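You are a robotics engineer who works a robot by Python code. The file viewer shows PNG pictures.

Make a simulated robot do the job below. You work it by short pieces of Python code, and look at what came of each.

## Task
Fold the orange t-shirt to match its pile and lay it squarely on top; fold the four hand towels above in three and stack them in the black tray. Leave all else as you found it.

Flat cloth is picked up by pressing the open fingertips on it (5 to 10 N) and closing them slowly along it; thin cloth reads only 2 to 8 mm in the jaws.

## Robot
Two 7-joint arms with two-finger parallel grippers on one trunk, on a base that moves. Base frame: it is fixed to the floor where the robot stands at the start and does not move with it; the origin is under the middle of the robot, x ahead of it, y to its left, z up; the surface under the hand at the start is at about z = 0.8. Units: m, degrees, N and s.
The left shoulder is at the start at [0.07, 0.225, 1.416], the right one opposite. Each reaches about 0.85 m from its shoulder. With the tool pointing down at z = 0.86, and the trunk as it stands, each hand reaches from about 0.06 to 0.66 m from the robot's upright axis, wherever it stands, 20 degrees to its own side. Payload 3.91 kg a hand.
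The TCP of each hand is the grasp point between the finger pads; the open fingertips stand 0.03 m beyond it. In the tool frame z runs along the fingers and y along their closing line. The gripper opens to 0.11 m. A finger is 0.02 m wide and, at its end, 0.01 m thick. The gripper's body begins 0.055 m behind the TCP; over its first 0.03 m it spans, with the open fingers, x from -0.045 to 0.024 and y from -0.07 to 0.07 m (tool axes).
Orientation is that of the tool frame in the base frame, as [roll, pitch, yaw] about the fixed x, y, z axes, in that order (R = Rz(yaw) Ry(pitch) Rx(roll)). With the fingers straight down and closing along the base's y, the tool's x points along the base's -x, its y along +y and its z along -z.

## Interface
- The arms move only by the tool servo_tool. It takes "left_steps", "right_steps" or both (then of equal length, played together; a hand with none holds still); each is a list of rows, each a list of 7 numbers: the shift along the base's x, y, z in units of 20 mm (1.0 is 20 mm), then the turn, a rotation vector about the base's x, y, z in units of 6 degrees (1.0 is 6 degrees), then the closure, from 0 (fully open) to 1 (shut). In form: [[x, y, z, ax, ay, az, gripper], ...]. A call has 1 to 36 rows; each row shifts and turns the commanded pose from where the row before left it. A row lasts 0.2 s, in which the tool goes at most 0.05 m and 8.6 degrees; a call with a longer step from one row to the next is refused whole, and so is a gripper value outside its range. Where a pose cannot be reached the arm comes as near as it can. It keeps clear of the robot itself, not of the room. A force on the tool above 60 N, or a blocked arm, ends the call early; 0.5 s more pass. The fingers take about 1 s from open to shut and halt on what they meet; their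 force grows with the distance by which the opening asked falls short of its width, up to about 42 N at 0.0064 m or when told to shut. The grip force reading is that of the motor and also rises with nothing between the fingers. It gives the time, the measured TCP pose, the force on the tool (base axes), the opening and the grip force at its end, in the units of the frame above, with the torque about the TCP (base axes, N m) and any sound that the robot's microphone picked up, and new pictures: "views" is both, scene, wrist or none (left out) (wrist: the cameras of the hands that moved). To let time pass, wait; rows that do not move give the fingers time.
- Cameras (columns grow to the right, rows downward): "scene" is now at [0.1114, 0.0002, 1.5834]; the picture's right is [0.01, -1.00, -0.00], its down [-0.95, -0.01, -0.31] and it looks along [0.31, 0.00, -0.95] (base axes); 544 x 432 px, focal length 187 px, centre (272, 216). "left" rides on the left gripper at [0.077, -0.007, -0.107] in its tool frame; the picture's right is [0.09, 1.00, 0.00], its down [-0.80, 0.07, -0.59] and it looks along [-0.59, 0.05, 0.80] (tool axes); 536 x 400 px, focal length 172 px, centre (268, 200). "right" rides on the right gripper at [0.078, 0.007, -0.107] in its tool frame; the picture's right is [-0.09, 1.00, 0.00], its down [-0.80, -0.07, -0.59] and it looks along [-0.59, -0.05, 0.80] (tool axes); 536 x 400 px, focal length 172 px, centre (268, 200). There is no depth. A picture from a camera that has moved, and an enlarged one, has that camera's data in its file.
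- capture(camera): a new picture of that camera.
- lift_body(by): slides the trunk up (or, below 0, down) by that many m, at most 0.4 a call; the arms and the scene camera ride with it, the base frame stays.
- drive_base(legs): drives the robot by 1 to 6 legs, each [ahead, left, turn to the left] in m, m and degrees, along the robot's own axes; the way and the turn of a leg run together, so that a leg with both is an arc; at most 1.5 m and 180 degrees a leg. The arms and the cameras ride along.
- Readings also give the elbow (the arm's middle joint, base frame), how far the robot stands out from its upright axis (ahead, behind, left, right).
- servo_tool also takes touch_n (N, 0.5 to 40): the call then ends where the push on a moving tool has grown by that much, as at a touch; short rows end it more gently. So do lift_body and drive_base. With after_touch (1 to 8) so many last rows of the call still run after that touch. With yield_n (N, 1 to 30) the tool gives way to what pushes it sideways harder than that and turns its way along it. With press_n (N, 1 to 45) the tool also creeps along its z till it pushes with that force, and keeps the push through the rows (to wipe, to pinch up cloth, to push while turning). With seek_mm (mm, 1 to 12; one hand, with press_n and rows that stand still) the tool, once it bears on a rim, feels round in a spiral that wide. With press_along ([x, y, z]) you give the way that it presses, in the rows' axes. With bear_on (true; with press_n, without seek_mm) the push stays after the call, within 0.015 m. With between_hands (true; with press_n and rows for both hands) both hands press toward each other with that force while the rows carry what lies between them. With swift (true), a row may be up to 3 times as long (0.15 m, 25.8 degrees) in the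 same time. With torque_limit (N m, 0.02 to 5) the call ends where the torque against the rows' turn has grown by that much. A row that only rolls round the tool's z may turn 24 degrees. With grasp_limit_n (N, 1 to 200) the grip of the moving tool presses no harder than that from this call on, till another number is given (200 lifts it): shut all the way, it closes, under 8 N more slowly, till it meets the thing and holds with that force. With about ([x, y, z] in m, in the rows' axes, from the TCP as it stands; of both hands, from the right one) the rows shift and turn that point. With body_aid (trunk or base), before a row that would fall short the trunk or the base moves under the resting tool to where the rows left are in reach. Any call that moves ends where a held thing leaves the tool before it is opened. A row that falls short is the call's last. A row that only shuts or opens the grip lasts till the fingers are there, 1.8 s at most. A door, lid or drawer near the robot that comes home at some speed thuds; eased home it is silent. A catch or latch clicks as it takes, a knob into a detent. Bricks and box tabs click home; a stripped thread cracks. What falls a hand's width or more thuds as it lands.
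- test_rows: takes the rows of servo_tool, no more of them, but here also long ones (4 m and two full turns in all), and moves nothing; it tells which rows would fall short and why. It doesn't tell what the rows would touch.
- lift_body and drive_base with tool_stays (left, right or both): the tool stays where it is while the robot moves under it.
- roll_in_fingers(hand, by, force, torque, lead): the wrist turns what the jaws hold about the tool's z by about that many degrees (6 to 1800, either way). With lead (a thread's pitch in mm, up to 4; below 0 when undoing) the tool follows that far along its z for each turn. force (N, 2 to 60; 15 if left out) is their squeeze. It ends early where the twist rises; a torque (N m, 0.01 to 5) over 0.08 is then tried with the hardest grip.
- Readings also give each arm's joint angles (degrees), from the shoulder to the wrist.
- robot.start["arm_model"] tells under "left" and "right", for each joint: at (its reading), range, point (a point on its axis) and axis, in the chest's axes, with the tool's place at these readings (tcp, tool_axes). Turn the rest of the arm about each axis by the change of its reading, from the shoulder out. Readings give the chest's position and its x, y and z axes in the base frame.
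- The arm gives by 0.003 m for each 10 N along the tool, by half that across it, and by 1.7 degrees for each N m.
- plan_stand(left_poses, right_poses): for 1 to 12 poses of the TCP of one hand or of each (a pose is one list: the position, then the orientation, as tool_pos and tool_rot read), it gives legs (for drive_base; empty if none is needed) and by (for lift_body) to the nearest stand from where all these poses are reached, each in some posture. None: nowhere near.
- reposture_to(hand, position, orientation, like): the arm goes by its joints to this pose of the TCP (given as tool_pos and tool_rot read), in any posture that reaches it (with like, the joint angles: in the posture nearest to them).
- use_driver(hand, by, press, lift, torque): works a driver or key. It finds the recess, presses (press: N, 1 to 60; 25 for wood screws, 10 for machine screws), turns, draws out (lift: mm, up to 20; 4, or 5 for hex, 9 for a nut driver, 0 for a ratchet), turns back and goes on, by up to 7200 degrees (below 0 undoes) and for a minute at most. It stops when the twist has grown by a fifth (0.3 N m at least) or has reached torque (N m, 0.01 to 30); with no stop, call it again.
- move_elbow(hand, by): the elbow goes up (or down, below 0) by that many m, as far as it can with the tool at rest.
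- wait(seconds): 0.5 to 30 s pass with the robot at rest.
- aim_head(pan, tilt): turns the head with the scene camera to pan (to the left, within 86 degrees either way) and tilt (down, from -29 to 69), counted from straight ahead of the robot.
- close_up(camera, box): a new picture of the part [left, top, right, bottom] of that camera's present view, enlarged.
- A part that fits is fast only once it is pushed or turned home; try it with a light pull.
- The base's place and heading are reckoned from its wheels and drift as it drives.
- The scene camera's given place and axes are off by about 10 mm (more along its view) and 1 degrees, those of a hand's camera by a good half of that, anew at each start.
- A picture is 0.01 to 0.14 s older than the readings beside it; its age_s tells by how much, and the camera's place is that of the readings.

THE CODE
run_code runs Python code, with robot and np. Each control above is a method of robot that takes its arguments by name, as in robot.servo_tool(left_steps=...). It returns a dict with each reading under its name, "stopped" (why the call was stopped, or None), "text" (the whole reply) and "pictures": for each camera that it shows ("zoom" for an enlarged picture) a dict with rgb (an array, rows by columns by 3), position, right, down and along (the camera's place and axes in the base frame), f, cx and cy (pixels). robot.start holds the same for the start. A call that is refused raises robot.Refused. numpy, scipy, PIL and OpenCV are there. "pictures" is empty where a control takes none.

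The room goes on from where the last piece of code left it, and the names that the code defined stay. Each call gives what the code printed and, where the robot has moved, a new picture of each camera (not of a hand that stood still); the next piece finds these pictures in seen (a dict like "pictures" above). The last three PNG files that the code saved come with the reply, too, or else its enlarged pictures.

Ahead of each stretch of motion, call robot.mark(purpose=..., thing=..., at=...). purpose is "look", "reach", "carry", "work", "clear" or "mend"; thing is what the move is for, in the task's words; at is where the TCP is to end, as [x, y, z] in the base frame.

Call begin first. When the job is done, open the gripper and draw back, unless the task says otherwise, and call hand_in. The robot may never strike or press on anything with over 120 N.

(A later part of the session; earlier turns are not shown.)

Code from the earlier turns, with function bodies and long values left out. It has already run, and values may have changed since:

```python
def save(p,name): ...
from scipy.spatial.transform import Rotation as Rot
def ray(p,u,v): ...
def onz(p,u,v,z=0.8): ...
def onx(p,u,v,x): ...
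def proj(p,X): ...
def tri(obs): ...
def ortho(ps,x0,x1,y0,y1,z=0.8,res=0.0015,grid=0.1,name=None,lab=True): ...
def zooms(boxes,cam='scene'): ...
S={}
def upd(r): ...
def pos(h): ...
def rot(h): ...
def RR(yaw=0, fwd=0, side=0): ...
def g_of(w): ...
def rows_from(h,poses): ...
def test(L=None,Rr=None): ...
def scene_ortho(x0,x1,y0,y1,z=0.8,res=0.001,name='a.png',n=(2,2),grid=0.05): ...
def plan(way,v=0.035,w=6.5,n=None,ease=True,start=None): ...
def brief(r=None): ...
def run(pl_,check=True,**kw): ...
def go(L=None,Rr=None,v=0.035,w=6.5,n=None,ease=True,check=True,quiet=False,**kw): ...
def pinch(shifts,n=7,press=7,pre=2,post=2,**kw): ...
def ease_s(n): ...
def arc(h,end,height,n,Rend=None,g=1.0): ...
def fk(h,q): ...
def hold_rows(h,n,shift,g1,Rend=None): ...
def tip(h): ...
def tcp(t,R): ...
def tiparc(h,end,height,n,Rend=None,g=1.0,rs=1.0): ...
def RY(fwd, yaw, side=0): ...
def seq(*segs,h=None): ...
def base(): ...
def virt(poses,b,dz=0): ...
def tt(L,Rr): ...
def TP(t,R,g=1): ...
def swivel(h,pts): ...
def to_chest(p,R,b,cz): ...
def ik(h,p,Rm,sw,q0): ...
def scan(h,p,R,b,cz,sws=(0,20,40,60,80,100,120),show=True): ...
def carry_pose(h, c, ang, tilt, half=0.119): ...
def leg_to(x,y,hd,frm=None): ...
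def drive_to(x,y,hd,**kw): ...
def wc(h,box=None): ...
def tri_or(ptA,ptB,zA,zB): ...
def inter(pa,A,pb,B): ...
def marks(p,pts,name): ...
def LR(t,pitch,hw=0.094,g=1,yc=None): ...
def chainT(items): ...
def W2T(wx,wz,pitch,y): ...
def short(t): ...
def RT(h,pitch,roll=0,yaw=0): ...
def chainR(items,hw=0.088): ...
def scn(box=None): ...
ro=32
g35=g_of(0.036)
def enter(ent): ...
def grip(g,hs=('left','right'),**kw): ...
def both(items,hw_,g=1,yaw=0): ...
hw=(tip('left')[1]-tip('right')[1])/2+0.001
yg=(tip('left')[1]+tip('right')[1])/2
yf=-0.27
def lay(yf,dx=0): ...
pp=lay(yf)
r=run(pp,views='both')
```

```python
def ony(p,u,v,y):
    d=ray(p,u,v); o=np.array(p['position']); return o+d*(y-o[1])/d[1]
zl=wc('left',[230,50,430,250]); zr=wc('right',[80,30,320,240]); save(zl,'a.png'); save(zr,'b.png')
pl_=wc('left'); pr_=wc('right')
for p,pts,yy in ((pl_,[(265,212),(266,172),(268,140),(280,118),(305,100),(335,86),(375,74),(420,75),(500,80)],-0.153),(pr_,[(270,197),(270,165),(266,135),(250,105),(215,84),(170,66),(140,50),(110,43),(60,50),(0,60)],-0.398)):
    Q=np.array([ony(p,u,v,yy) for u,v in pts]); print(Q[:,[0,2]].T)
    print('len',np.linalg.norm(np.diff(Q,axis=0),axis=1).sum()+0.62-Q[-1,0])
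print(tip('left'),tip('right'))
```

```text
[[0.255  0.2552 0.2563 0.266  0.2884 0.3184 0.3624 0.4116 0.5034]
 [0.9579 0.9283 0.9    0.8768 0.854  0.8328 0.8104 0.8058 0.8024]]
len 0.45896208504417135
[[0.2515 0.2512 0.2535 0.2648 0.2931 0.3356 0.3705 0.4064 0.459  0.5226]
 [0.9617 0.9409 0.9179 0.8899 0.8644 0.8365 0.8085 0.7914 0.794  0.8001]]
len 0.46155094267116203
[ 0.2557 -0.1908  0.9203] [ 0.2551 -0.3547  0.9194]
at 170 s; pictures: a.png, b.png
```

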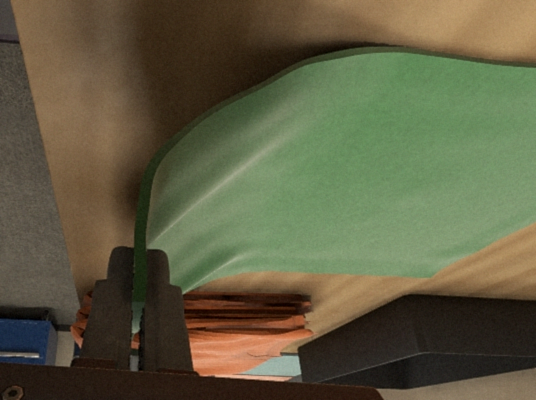

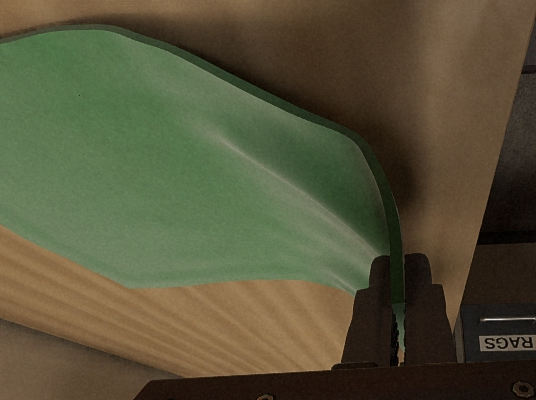

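```python
robot.mark(purpose='work',thing='green hand towel, first fold',at=[0.405,-0.273,0.85])
yc=-0.2735; hw=0.086
r=go(*both([([0.275,yc,0.897],0,ro),([0.33,yc,0.875],-5,ro),([0.378,yc,0.85],-10,ro),([0.403,yc,0.824],-13,ro)],hw),v=0.02,views='both')
ps6,raw6=scene_ortho(0.15,0.75,-0.55,-0.0,name='c.png',res=0.0008,n=(1,2),z=0.808)
save(wc('left',[150,50,400,250]),'a.png')
```

```text
left [ 0.408  -0.1721  0.849 ] [-165.1, 31.0, 97.7] F [-0.8, -4.1, -1.1] w 0.003 gf 42.2 elb [0.279, 0.146, 1.21]
right [ 0.4086 -0.3754  0.8488] [165.1, 30.9, -97.7] F [-0.8, 2.6, -0.9] w 0.0029 gf 41.3 elb [0.29, -0.687, 1.232]
t 172.7 base [0.0392, -0.2702, -0.3] chest [0.0394, -0.268, 1.3663]
  > left joints allow a turn about the tool's z of: [240.0, -150.0]
  > right joints allow a turn about the tool's z of: [150.0, -240.0]
  > stops so far: 1
at 173 s; pictures: scene, right, left, c.png, a.png
```

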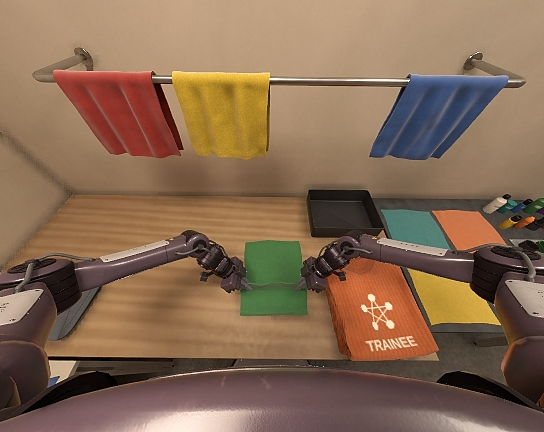

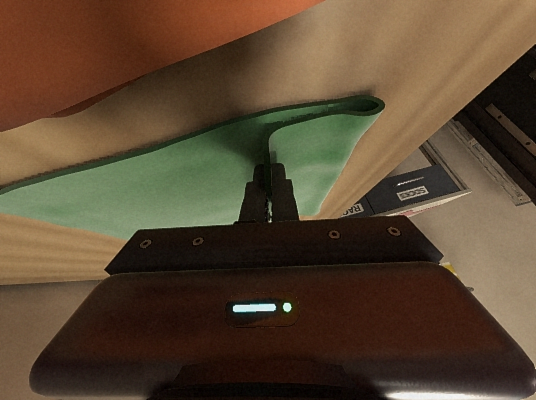

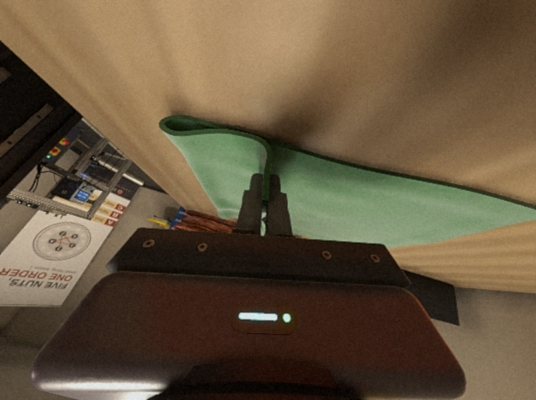

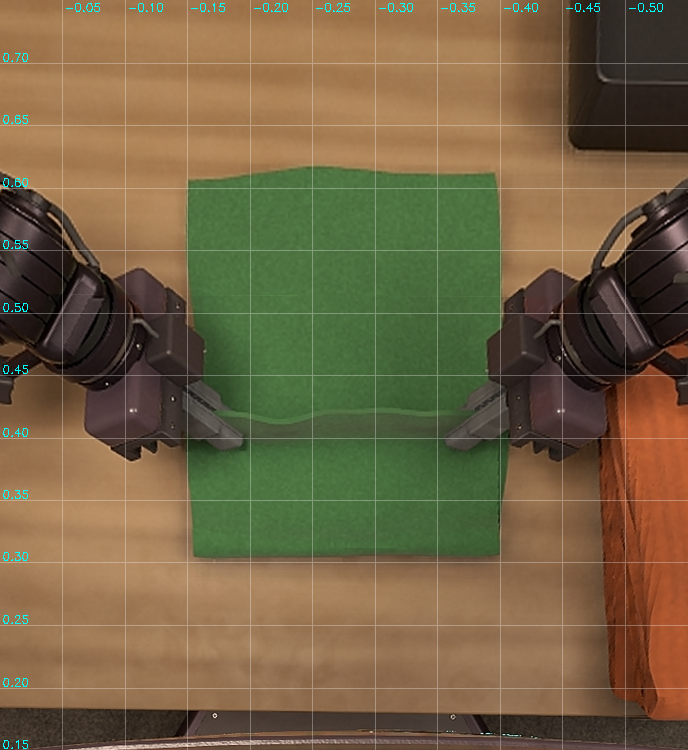

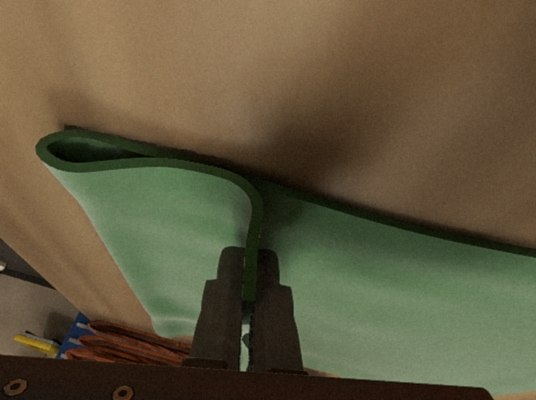

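```python
def rel_rows(h,segs):
    t=tip(h); return seq(*[(t+np.asarray(d,float),R if R is not None else rot(h),g,n) for d,R,g,n in segs],h=h)
g40=g_of(0.042)
def release_to_far(xL,xR,yc,hwg=0.095):
    pp={}
    for h,s,xe in (('left',1,xL),('right',-1,xR)):
        a=rel_rows(h,[([0.004,0,0.004],None,g40,3),([0.006,0,0.004],None,g40,1),([0.03,s*0.004,0.025],None,g40,2)])
        t=tip(h)
        b=plan({h:[TP(t+[0.085,s*0.008,0.055],RT(h,-8,18),g40),TP([xe-0.016,yc+s*hwg,0.835],RT(h,-3,0),g40)]},n=9,start={h:a[-1]})[h]
        pp[h]=a+b
    return run(pp,views='both')
robot.mark(purpose='reach',thing='green hand towel, far end',at=[0.60,-0.273,0.835])
r=release_to_far(0.613,0.618,yc); brief(r)
ps6,raw6=scene_ortho(0.25,0.75,-0.55,-0.0,name='c.png',res=0.0008,n=(1,2),z=0.808)
a=ortho([wc('left',[170,80,380,240])],0.54,0.68,-0.24,-0.10,z=0.804,name='a.png',res=0.0004,grid=0.01)
a=ortho([wc('right',[160,70,370,230])],0.54,0.68,-0.44,-0.30,z=0.804,name='b.png',res=0.0004,grid=0.01)
```

```text
left [ 0.5985 -0.1767  0.8643] [-176.9, 0.0, 90.3] F [-0.6, -0.5, 0.1] w 0.042 gf 0.1 elb [0.382, -0.045, 1.248]
right [ 0.6034 -0.3689  0.8647] [176.9, 0.4, -89.9] F [-0.8, 2.1, 0.4] w 0.0419 gf 0.1 elb [0.384, -0.489, 1.261]
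t 176.8 base [0.0392, -0.2702, -0.3] chest [0.0415, -0.268, 1.3662]
  > left joints allow a turn about the tool's z of: [240.0, -270.0]
  > right joints allow a turn about the tool's z of: [270.0, -230.0]
  > stops so far: 1
at 177 s; pictures: scene, right, left, c.png, a.png, b.png
```

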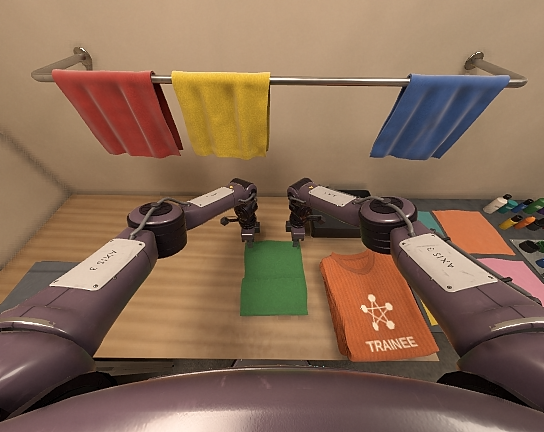

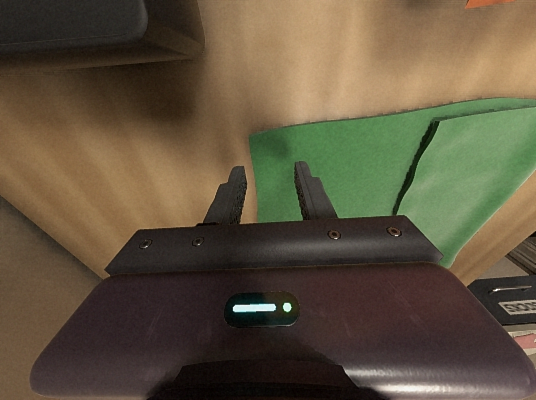

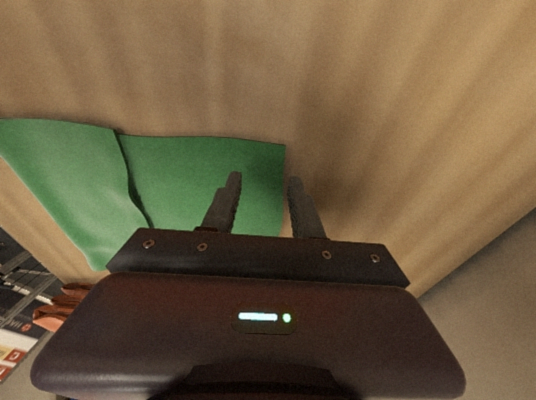

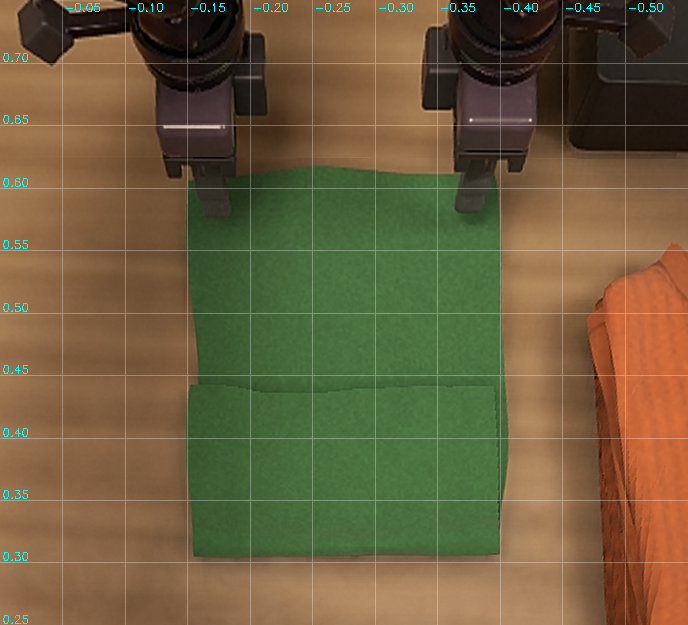

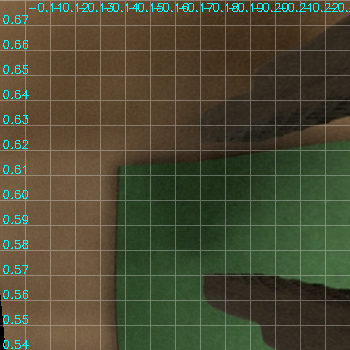

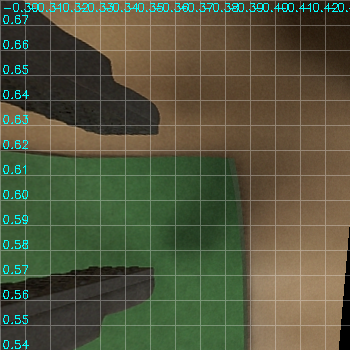

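```python
r=go([TP([0.599,-0.173,0.805],RT('left',-3,0),g40)],[TP([0.601,-0.370,0.805],RT('right',-3,0),g40)],v=0.012,quiet=True)
r=pinch({'left':[-0.015,0,0],'right':[-0.015,0,0]},n=7,pre=3,press=6,views='both')
save(wc('left',[190,115,350,240]),'a.png'); save(wc('right',[190,105,350,230]),'b.png')
ps6,raw6=scene_ortho(0.25,0.75,-0.55,-0.0,name='c.png',res=0.0008,n=(1,2),z=0.808)
print(tip('left'),tip('right'))
```

```text
left [ 0.5873 -0.1741  0.8327] [-177.1, -0.1, 89.8] F [3.2, -1.0, 4.9] w 0.0061 gf 10.4 elb [0.374, -0.051, 1.231]
right [ 0.5887 -0.369   0.8329] [176.9, 0.0, -90.3] F [0.7, 1.2, 5.7] w 0.0061 gf 12.9 elb [0.376, -0.482, 1.241]
t 181.0 base [0.0393, -0.2702, -0.3] chest [0.0406, -0.2682, 1.3662]
  > left joints allow a turn about the tool's z of: [240.0, -260.0]
  > right joints allow a turn about the tool's z of: [260.0, -230.0]
  > stops so far: 1
[ 0.5858 -0.174   0.8027] [ 0.5871 -0.369   0.8029]
at 181 s; pictures: scene, right, left, a.png, b.png, c.png
```

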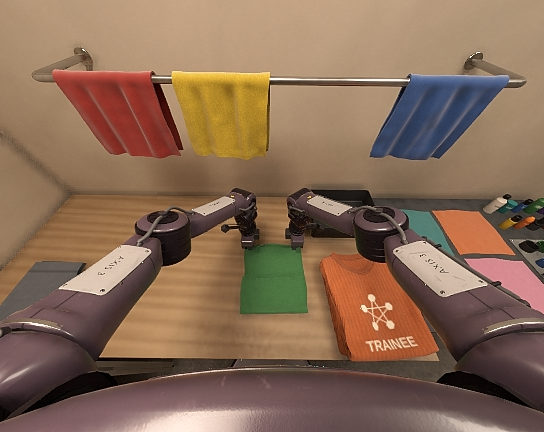

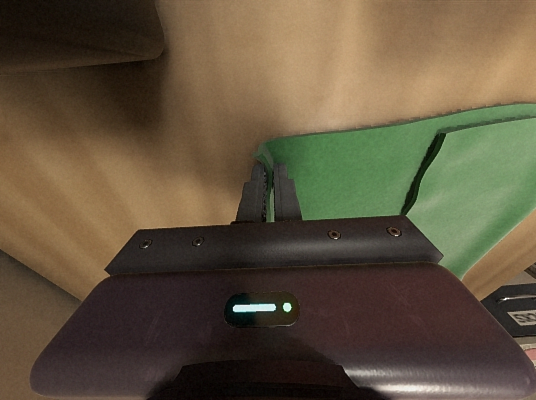

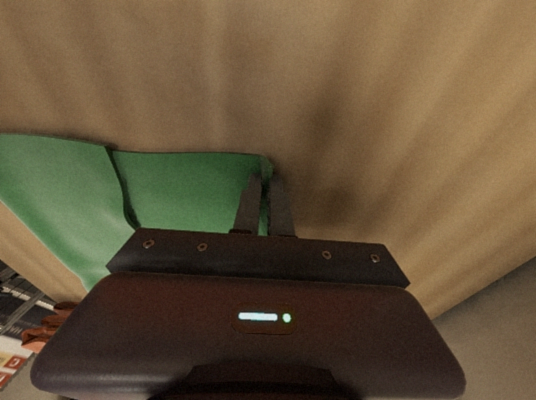

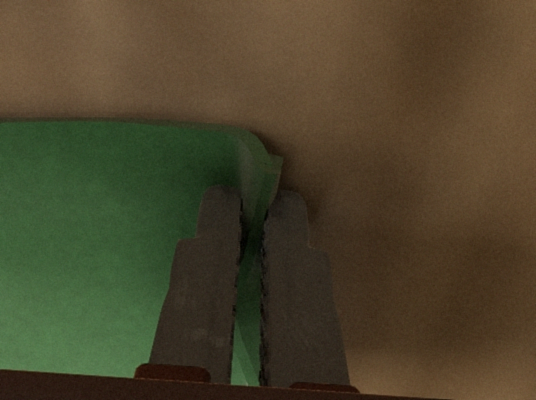

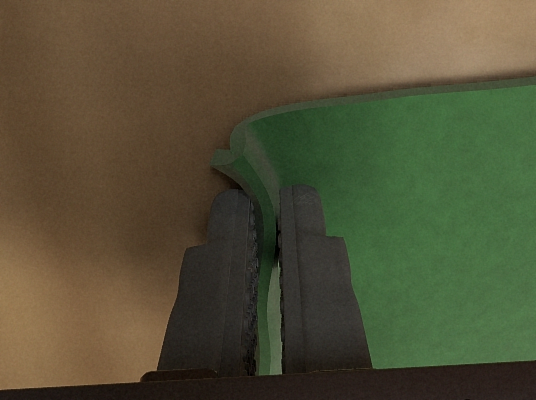

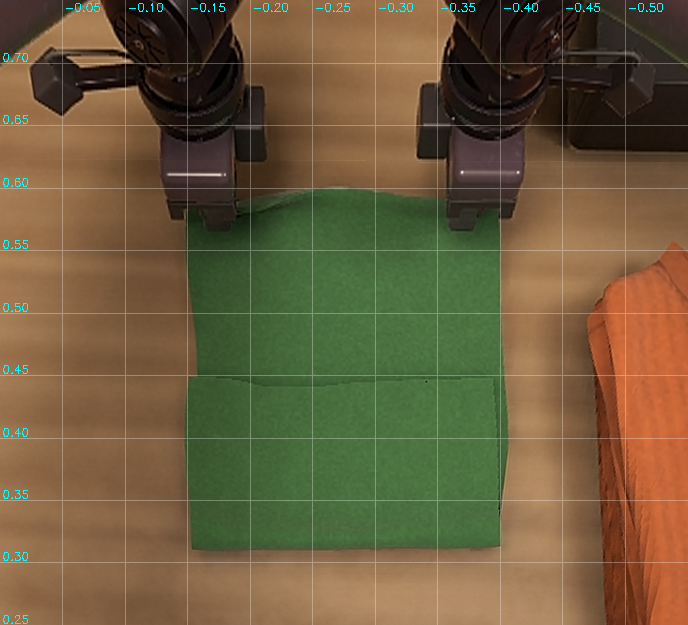

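```python
robot.mark(purpose='work',thing='green hand towel, second fold',at=[0.35,-0.272,0.85])
tl,tr=tip('left'),tip('right')
r=run({'left':tiparc('left',[0.366,tl[1],0.828],0.075,18,RT('left',35,0),rs=1.1),'right':tiparc('right',[0.367,tr[1],0.828],0.075,18,RT('right',35,0),rs=1.1)},views='both'); brief(r)
ps6,raw6=scene_ortho(0.25,0.75,-0.55,-0.0,name='c.png',res=0.0008,n=(1,2),z=0.812)
save(wc('left',[150,60,400,250]),'a.png')
```

```text
left [ 0.3477 -0.1739  0.85  ] [145.3, 0.1, 90.0] F [-0.4, -0.1, -0.3] w 0.0054 gf 7.1 elb [0.353, 0.072, 1.24]
right [ 0.3487 -0.3698  0.8509] [-145.2, -0.3, -89.8] F [0.5, 2.0, 0.6] w 0.0038 gf 42.1 elb [0.36, -0.598, 1.251]
t 185.8 base [0.0392, -0.2702, -0.3] chest [0.0388, -0.2681, 1.3663]
  > left joints allow a turn about the tool's z of: [280.0, -280.0]
  > right joints allow a turn about the tool's z of: [280.0, -270.0]
  > stops so far: 1
at 186 s; pictures: scene, right, left, c.png, a.png
```

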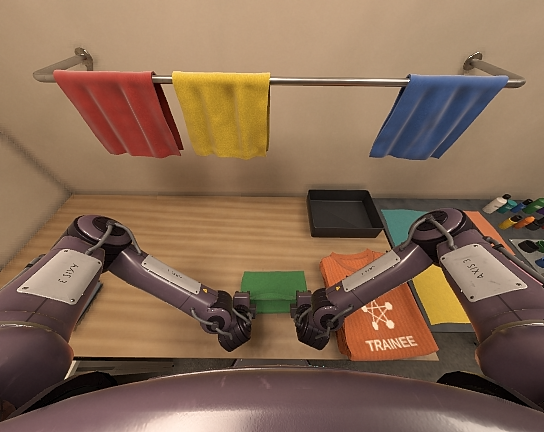

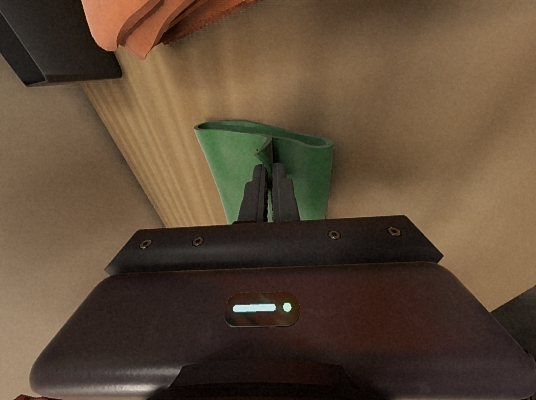

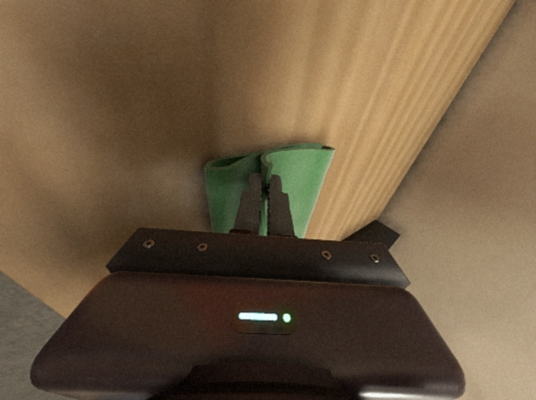

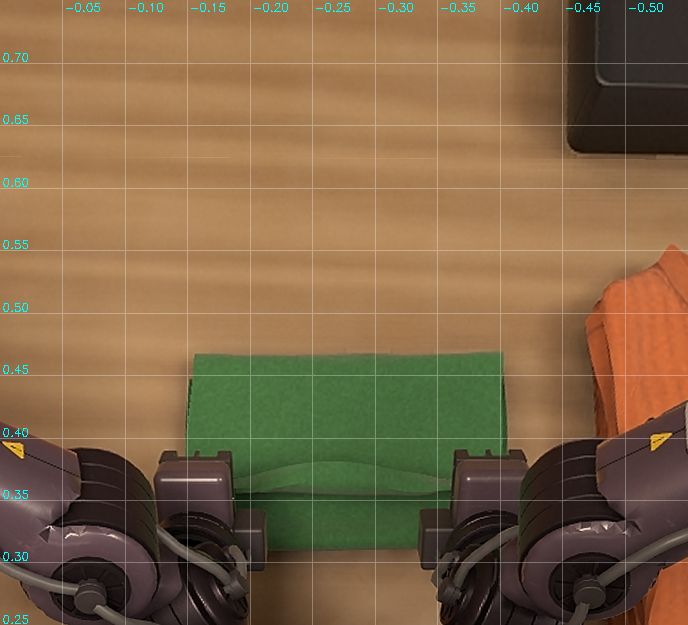

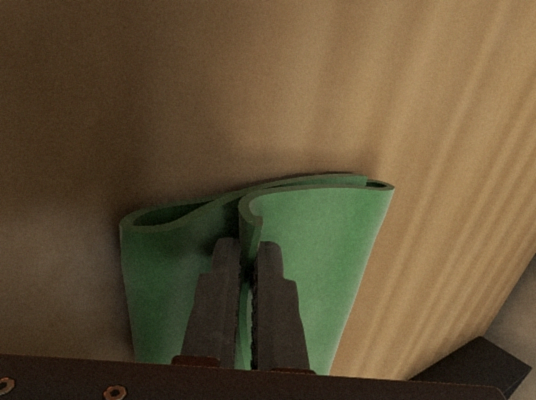

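```python
g55=g_of(0.055)
def release_to_near(xe,adv=0.006):
    pp={}
    for h,s in (('left',1),('right',-1)):
        t=tip(h); R=rot(h)
        pp[h]=seq((t+[-adv,0,0],R,1,1),(t+[-adv-0.004,0,0.010],R,g35,3),(t+[-adv-0.004,0,0.010],R,g35,1),(t+[-adv-0.035,0,0.016],RT(h,25,0),g40,3),([xe+0.005,t[1],0.858],RT(h,16,0),g55,3),([xe+0.012,t[1],0.855],RT(h,15,0),g55,1),h=h)
    return run(pp,views='both')
robot.mark(purpose='reach',thing='folded green hand towel, near edge',at=[0.33,-0.272,0.84])
r=release_to_near(0.318); brief(r)
ps6,raw6=scene_ortho(0.25,0.75,-0.55,-0.0,name='c.png',res=0.0008,n=(1,2),z=0.812)
zl=wc('left',[170,60,420,250]);zr=wc('right',[120,50,370,240]); save(zl,'a.png'); save(zr,'b.png')
```

```text
left [ 0.3219 -0.1734  0.8838] [165.0, 0.2, 89.8] F [-1.4, 0.6, -1.3] w 0.0552 gf 0.0 elb [0.266, 0.132, 1.182]
right [ 0.3228 -0.3699  0.8835] [-164.7, 0.2, -90.1] F [-0.1, 1.5, -1.1] w 0.0554 gf 0.0 elb [0.299, -0.664, 1.214]
t 188.7 base [0.0392, -0.2702, -0.3] chest [0.0387, -0.268, 1.3658]
  > left joints allow a turn about the tool's z of: [270.0, -300.0]
  > right joints allow a turn about the tool's z of: [300.0, -270.0]
  > stops so far: 1
at 189 s; pictures: scene, right, left, c.png, a.png, b.png
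```

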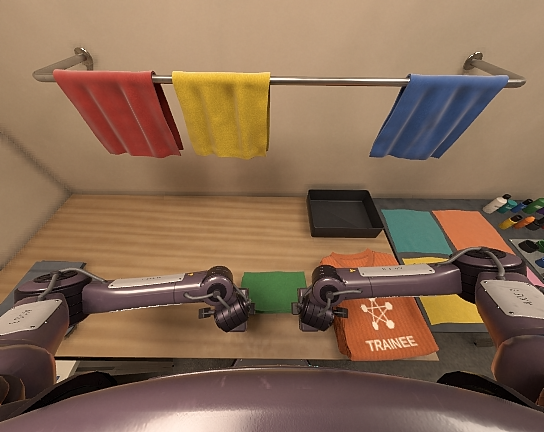

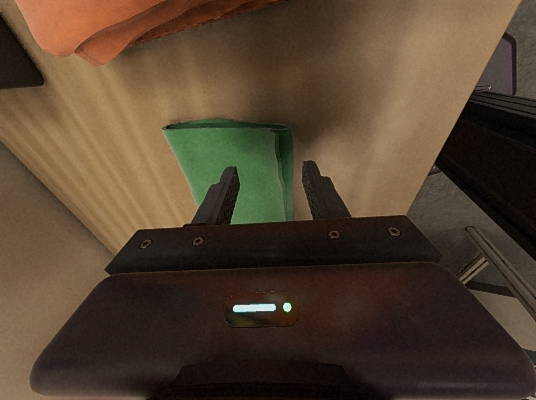

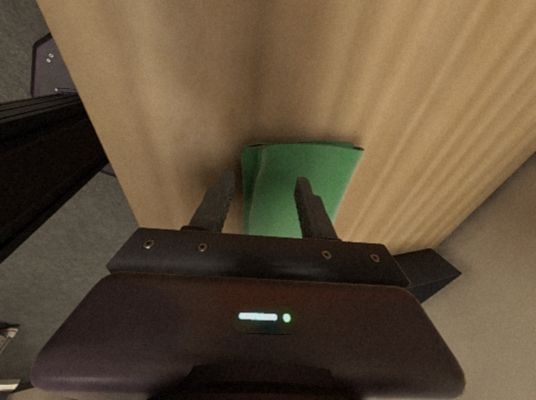

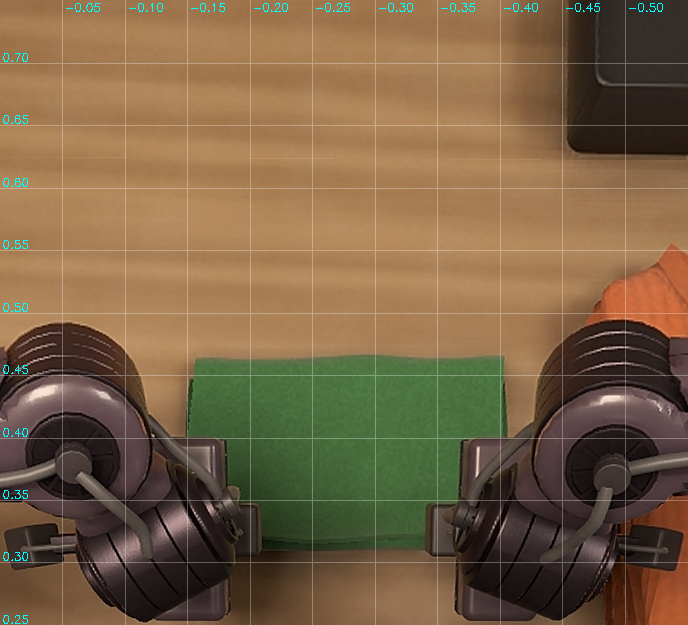

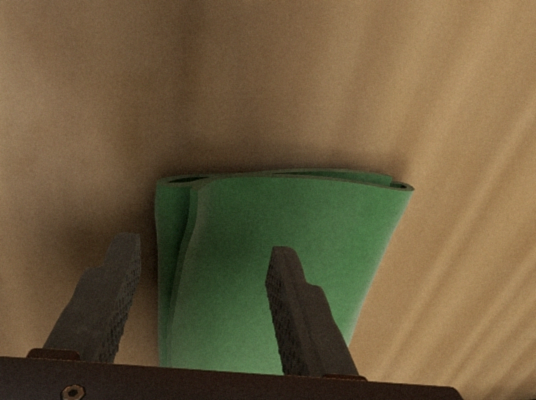

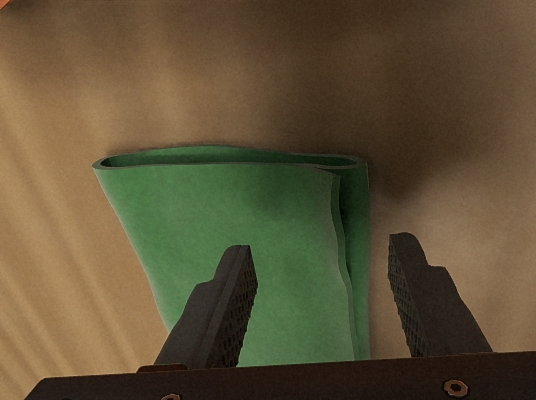

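```python
r=go([TP([0.340,-0.180,0.811],RT('left',15,0),g55)],[TP([0.340,-0.370,0.811],RT('right',15,0),g55)],v=0.014,quiet=True)
r=pinch({'left':[0.018,0,0],'right':[0.018,0,0]},n=8,pre=3,press=6,views='both')
save(wc('left',[170,100,390,250]),'a.png'); save(wc('right',[150,90,370,240]),'b.png')
ps6,raw6=scene_ortho(0.25,0.75,-0.55,-0.0,name='c.png',res=0.0008,n=(1,2),z=0.812)
print(tip('left'),tip('right'))
```

```text
left [ 0.3498 -0.1819  0.8392] [164.9, 0.1, 90.2] F [-2.8, -2.4, 6.1] w 0.0088 gf 41.9 elb [0.276, 0.119, 1.179]
right [ 0.3495 -0.3685  0.8392] [-165.2, 0.2, -90.0] F [-1.0, 3.8, 6.0] w 0.0084 gf 21.8 elb [0.302, -0.655, 1.209]
t 193.2 base [0.0392, -0.2702, -0.3] chest [0.0369, -0.2683, 1.3658]
  > left joints allow a turn about the tool's z of: [260.0, -290.0]
  > right joints allow a turn about the tool's z of: [290.0, -260.0]
  > stops so far: 1
[ 0.3576 -0.1819  0.8102] [ 0.3572 -0.3684  0.8102]
at 193 s; pictures: scene, right, left, a.png, b.png, c.png
```

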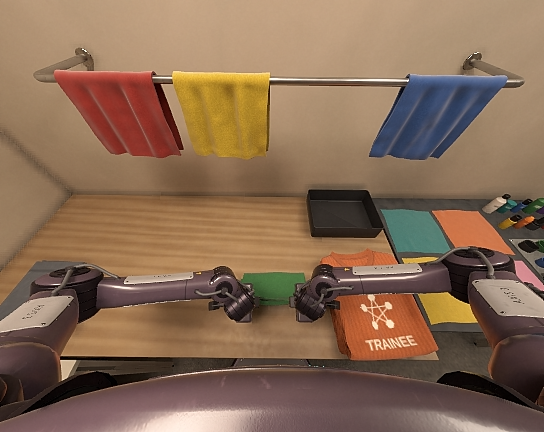

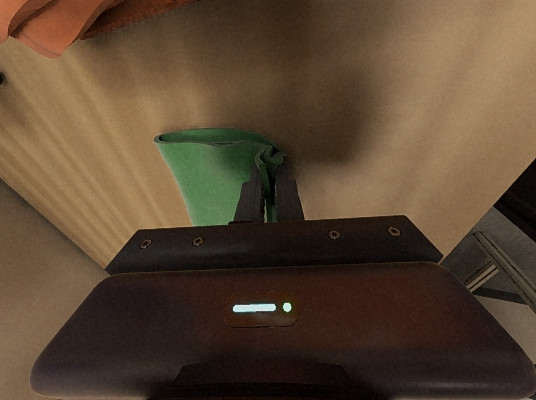

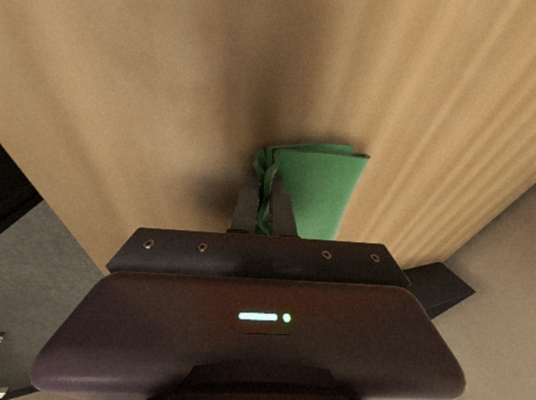

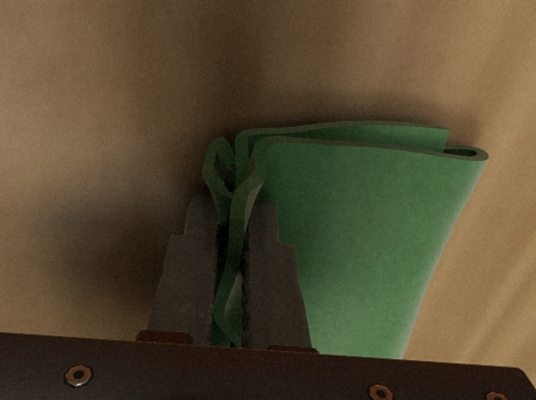

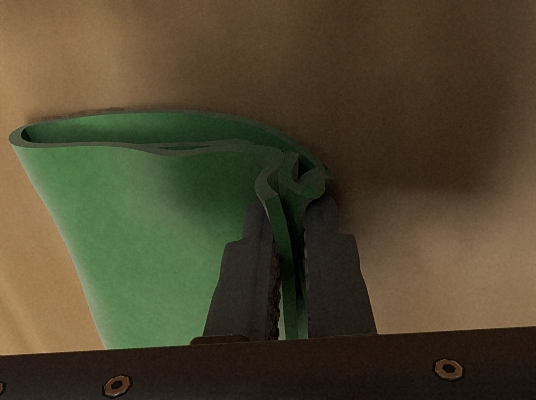

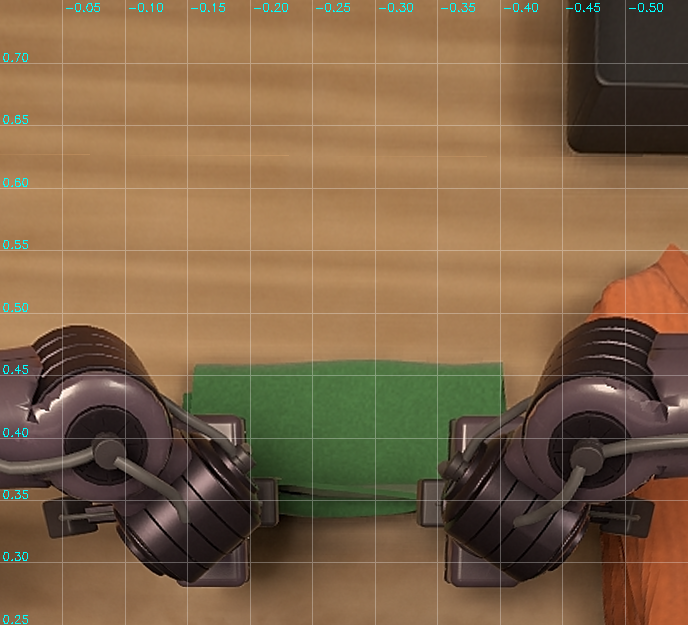

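```python
robot.mark(purpose='carry',thing='folded green hand towel to the black tray',at=[0.71,-0.607,0.855])
hw=(tip('left')[1]-tip('right')[1])/2; yc=(tip('left')[1]+tip('right')[1])/2
r=go(*both([([0.385,yc,0.875],18,0),([0.44,yc,0.965],26,0),([0.48,yc,1.025],35,0)],hw),v=0.025,views='both')
save(wc('left',[170,60,420,250]),'a.png'); save(wc('right',[120,50,370,240]),'b.png')
save(scn([225,215,325,300]),'c.png')
```

```text
left [ 0.4638 -0.1809  1.0478] [145.3, 0.0, 90.0] F [-1.0, -1.9, -0.5] w 0.0084 gf 41.6 elb [0.366, 0.1, 1.323]
right [ 0.4636 -0.3694  1.0477] [-145.3, -0.2, -90.1] F [1.5, 4.1, -1.0] w 0.0077 gf 18.9 elb [0.363, -0.644, 1.3511]
t 196.2 base [0.0392, -0.2702, -0.3] chest [0.0397, -0.2681, 1.3657]
  > left joints allow a turn about the tool's z of: [290.0, -80.0]
  > right joints allow a turn about the tool's z of: [80.0, -280.0]
  > stops so far: 1
at 197 s; pictures: scene, right, left, a.png, b.png, c.png
```

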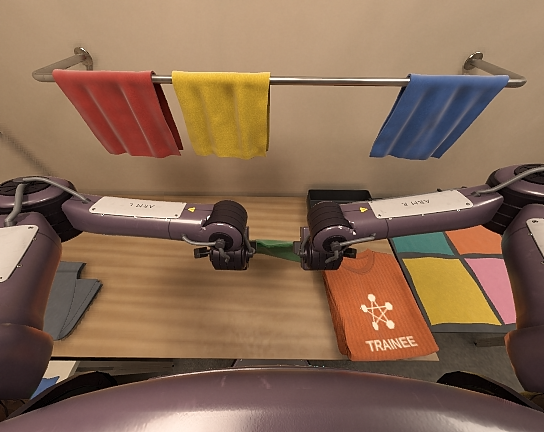

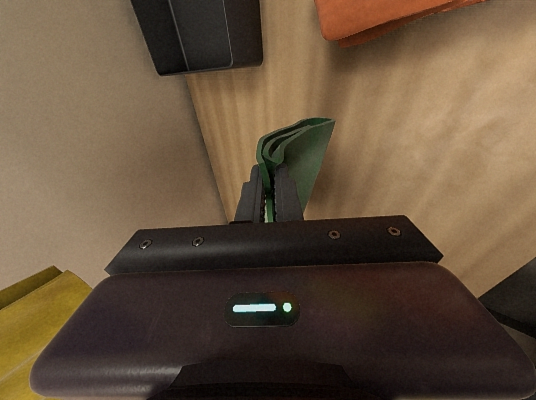

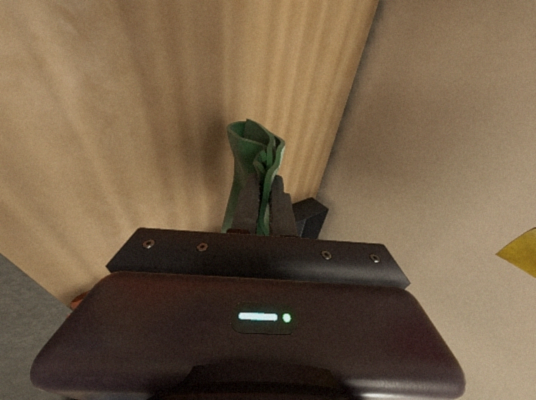

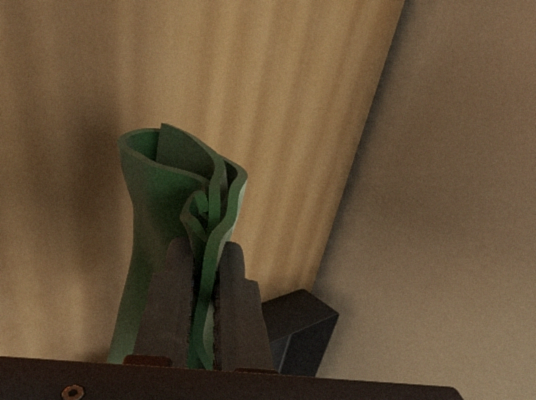

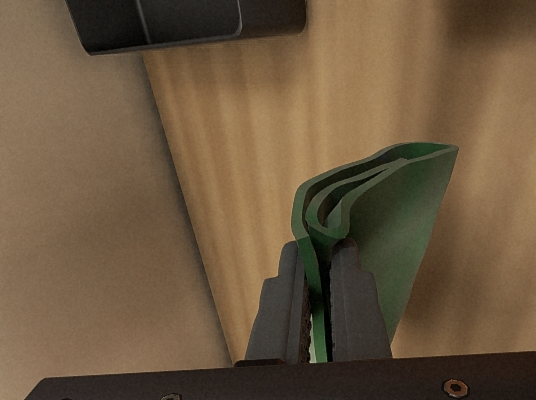

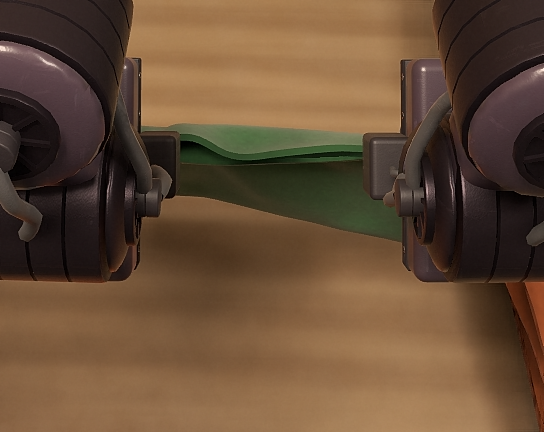

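```python
r=drive_to(0.175,-0.445,0); brief(r)
ps6,raw6=scene_ortho(0.5,0.98,-0.85,-0.35,name='c.png',res=0.0008,n=(1,1),z=0.88)
a=ortho([wc('right')],0.5,0.98,-0.85,-0.35,z=0.88,name='b.png',res=0.0008,grid=0.05)
a=ortho([wc('left')],0.5,0.98,-0.85,-0.35,z=0.88,name='a.png',res=0.0008,grid=0.05)
print(tip('left'),tip('right'))
```

```text
left [ 0.5998 -0.354   1.0475] [145.4, 0.0, 90.1] F [-0.2, -1.7, -2.1] w 0.0084 gf 41.8 elb [0.5, -0.073, 1.323]
right [ 0.5999 -0.5431  1.0465] [-145.0, -0.2, -90.0] F [-0.4, 3.5, -0.7] w 0.0077 gf 18.9 elb [0.499, -0.817, 1.35]
t 198.9 base [0.1715, -0.4447, -0.2] chest [0.1759, -0.4429, 1.3657]
  > stops so far: 1
[ 0.6168 -0.354   1.0228] [ 0.6171 -0.5432  1.0219]
at 200 s; pictures: scene, right, left, c.png, b.png, a.png
```

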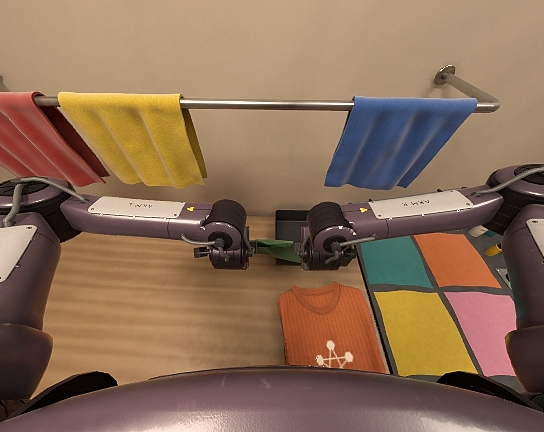

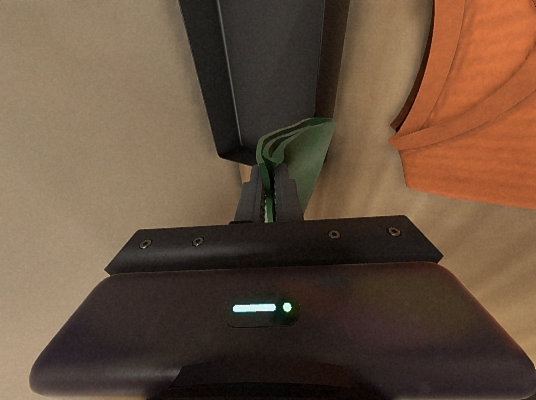

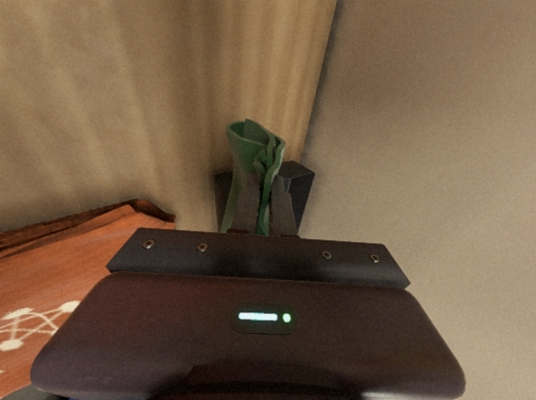

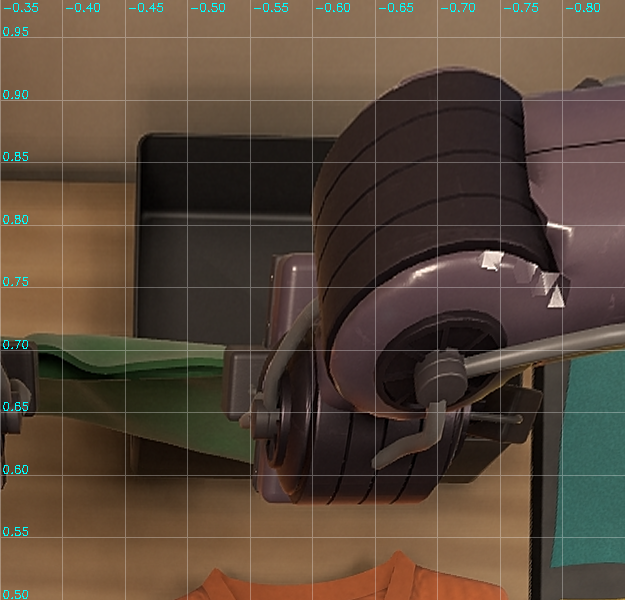

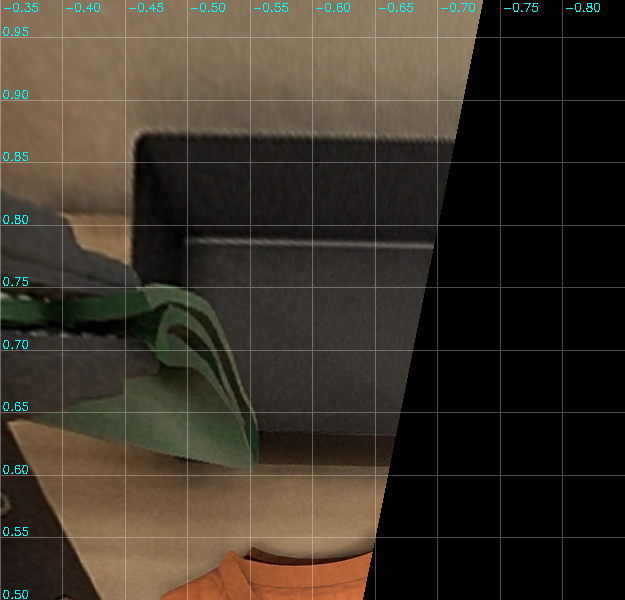

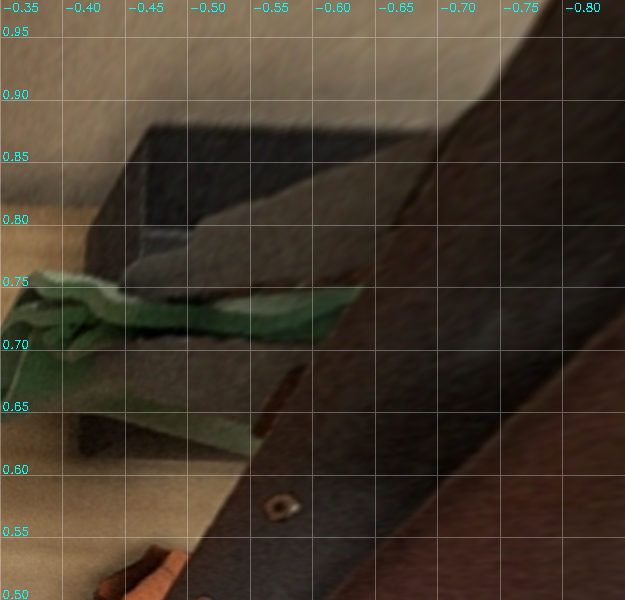

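```python
def into_tray(yt,z0,xend=0.716,yaw=-1.2):
    it=[([0.64,yt+0.04,1.03],40,0),([0.72,yt,1.02],45,0),([0.815,yt,max(0.985,z0+0.15)],47,0),([0.822,yt,z0+0.125],45,0),([0.775,yt,z0+0.095],35,0),([0.738,yt,z0+0.058],22,0),([xend,yt,z0+0.024],12,0)]
    L,Rr=both(it,hw,yaw=yaw)
    return plan({'left':L,'right':Rr},v=0.022,w=6)
pp=into_tray(-0.61,0.805); print(len(pp['left']))
r=run(pp,views='both'); brief(r)
save(wc('left',[150,40,450,250]),'a.png'); save(wc('right',[90,30,390,240]),'b.png')
ps6,raw6=scene_ortho(0.5,0.98,-0.85,-0.35,name='c.png',res=0.0008,n=(1,1),z=0.815)
```

```text
25
left [ 0.7114 -0.5162  0.8586] [167.9, 0.2, 88.8] F [0.4, 0.5, 0.3] w 0.0077 gf 40.2 elb [0.504, -0.304, 1.25]
right [ 0.7072 -0.7027  0.8588] [-167.7, 0.1, -91.4] F [0.4, 2.3, -0.8] w 0.0077 gf 18.8 elb [0.473, -0.843, 1.298]
t 206.0 base [0.1714, -0.4446, -0.1] chest [0.1759, -0.4442, 1.3654]
  > left joints allow a turn about the tool's z of: [90.0, -200.0]
  > right joints allow a turn about the tool's z of: [300.0, -230.0]
  > stops so far: 1
at 206 s; pictures: scene, right, left, a.png, b.png, c.png
```

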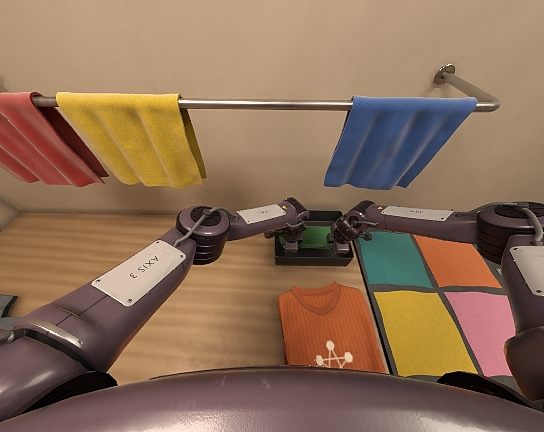

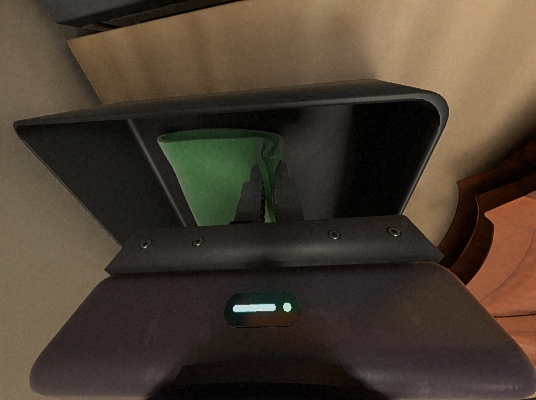

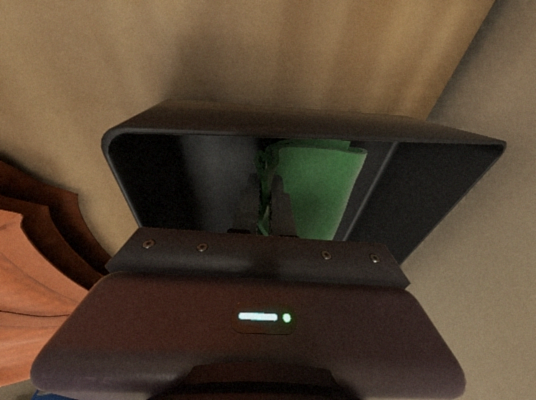

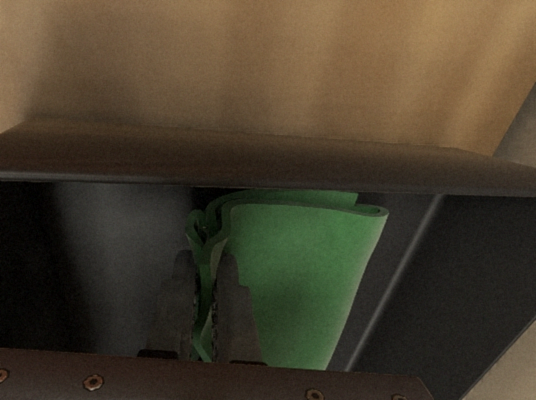

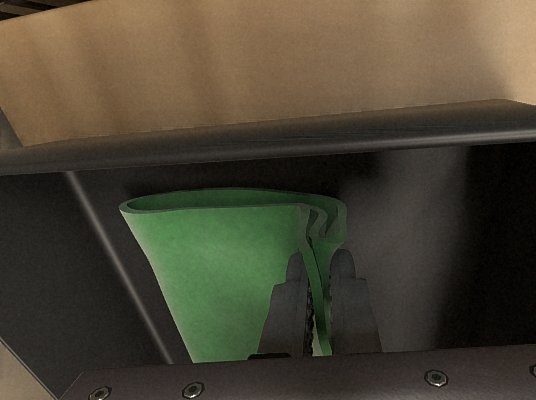

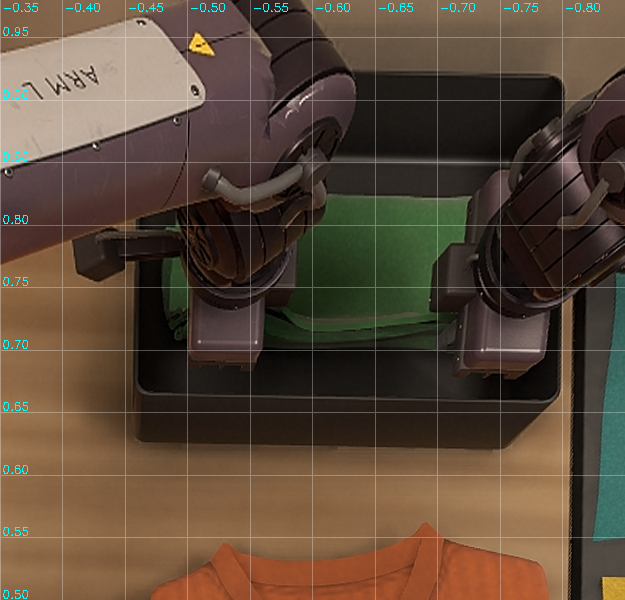

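```python
def leave_tray(sweep=0.015):
    pp={}
    for h in('left','right'):
        t=tip(h); R=rot(h); R2=RT(h,8,0,-1.2)
        pp[h]=seq((t+[-0.010,0,0.004],R,g35,3),(t+[-0.010,0,0.004],R,g35,1),(t+[-0.010-sweep,0,0.018],R2,g35,2),([t[0]-0.025,t[1],max(0.915,t[2]+0.06)],R2,g35,3),([0.63,t[1],0.94],RT(h,20,12),g35,3),([0.60,t[1],0.945],RT(h,25,18),g35,1),h=h)
    return run(pp,views='both')
robot.mark(purpose='clear',thing='green hand towel in the tray',at=[0.59,-0.61,0.97])
r=leave_tray(); brief(r)
save(wc('left',[230,60,450,250]),'a.png'); save(wc('right',[90,50,310,240]),'b.png')
ps6,raw6=scene_ortho(0.5,0.98,-0.85,-0.35,name='c.png',res=0.0008,n=(1,1),z=0.815)
```

```text
left [ 0.5869 -0.5073  0.9715] [154.0, 15.9, 82.1] F [0.5, -0.9, -0.6] w 0.0358 gf 0.1 elb [0.522, -0.144, 1.293]
right [ 0.586  -0.7116  0.9711] [-154.1, 16.0, -82.0] F [-0.1, 2.2, 0.5] w 0.0358 gf 0.1 elb [0.299, -0.961, 1.349]
t 210.1 base [0.1714, -0.4446, -0.2] chest [0.1739, -0.4441, 1.3654]
  > left joints allow a turn about the tool's z of: [280.0, -260.0]
  > right joints allow a turn about the tool's z of: [150.0, -190.0]
  > stops so far: 1
at 211 s; pictures: scene, right, left, a.png, b.png, c.png
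```

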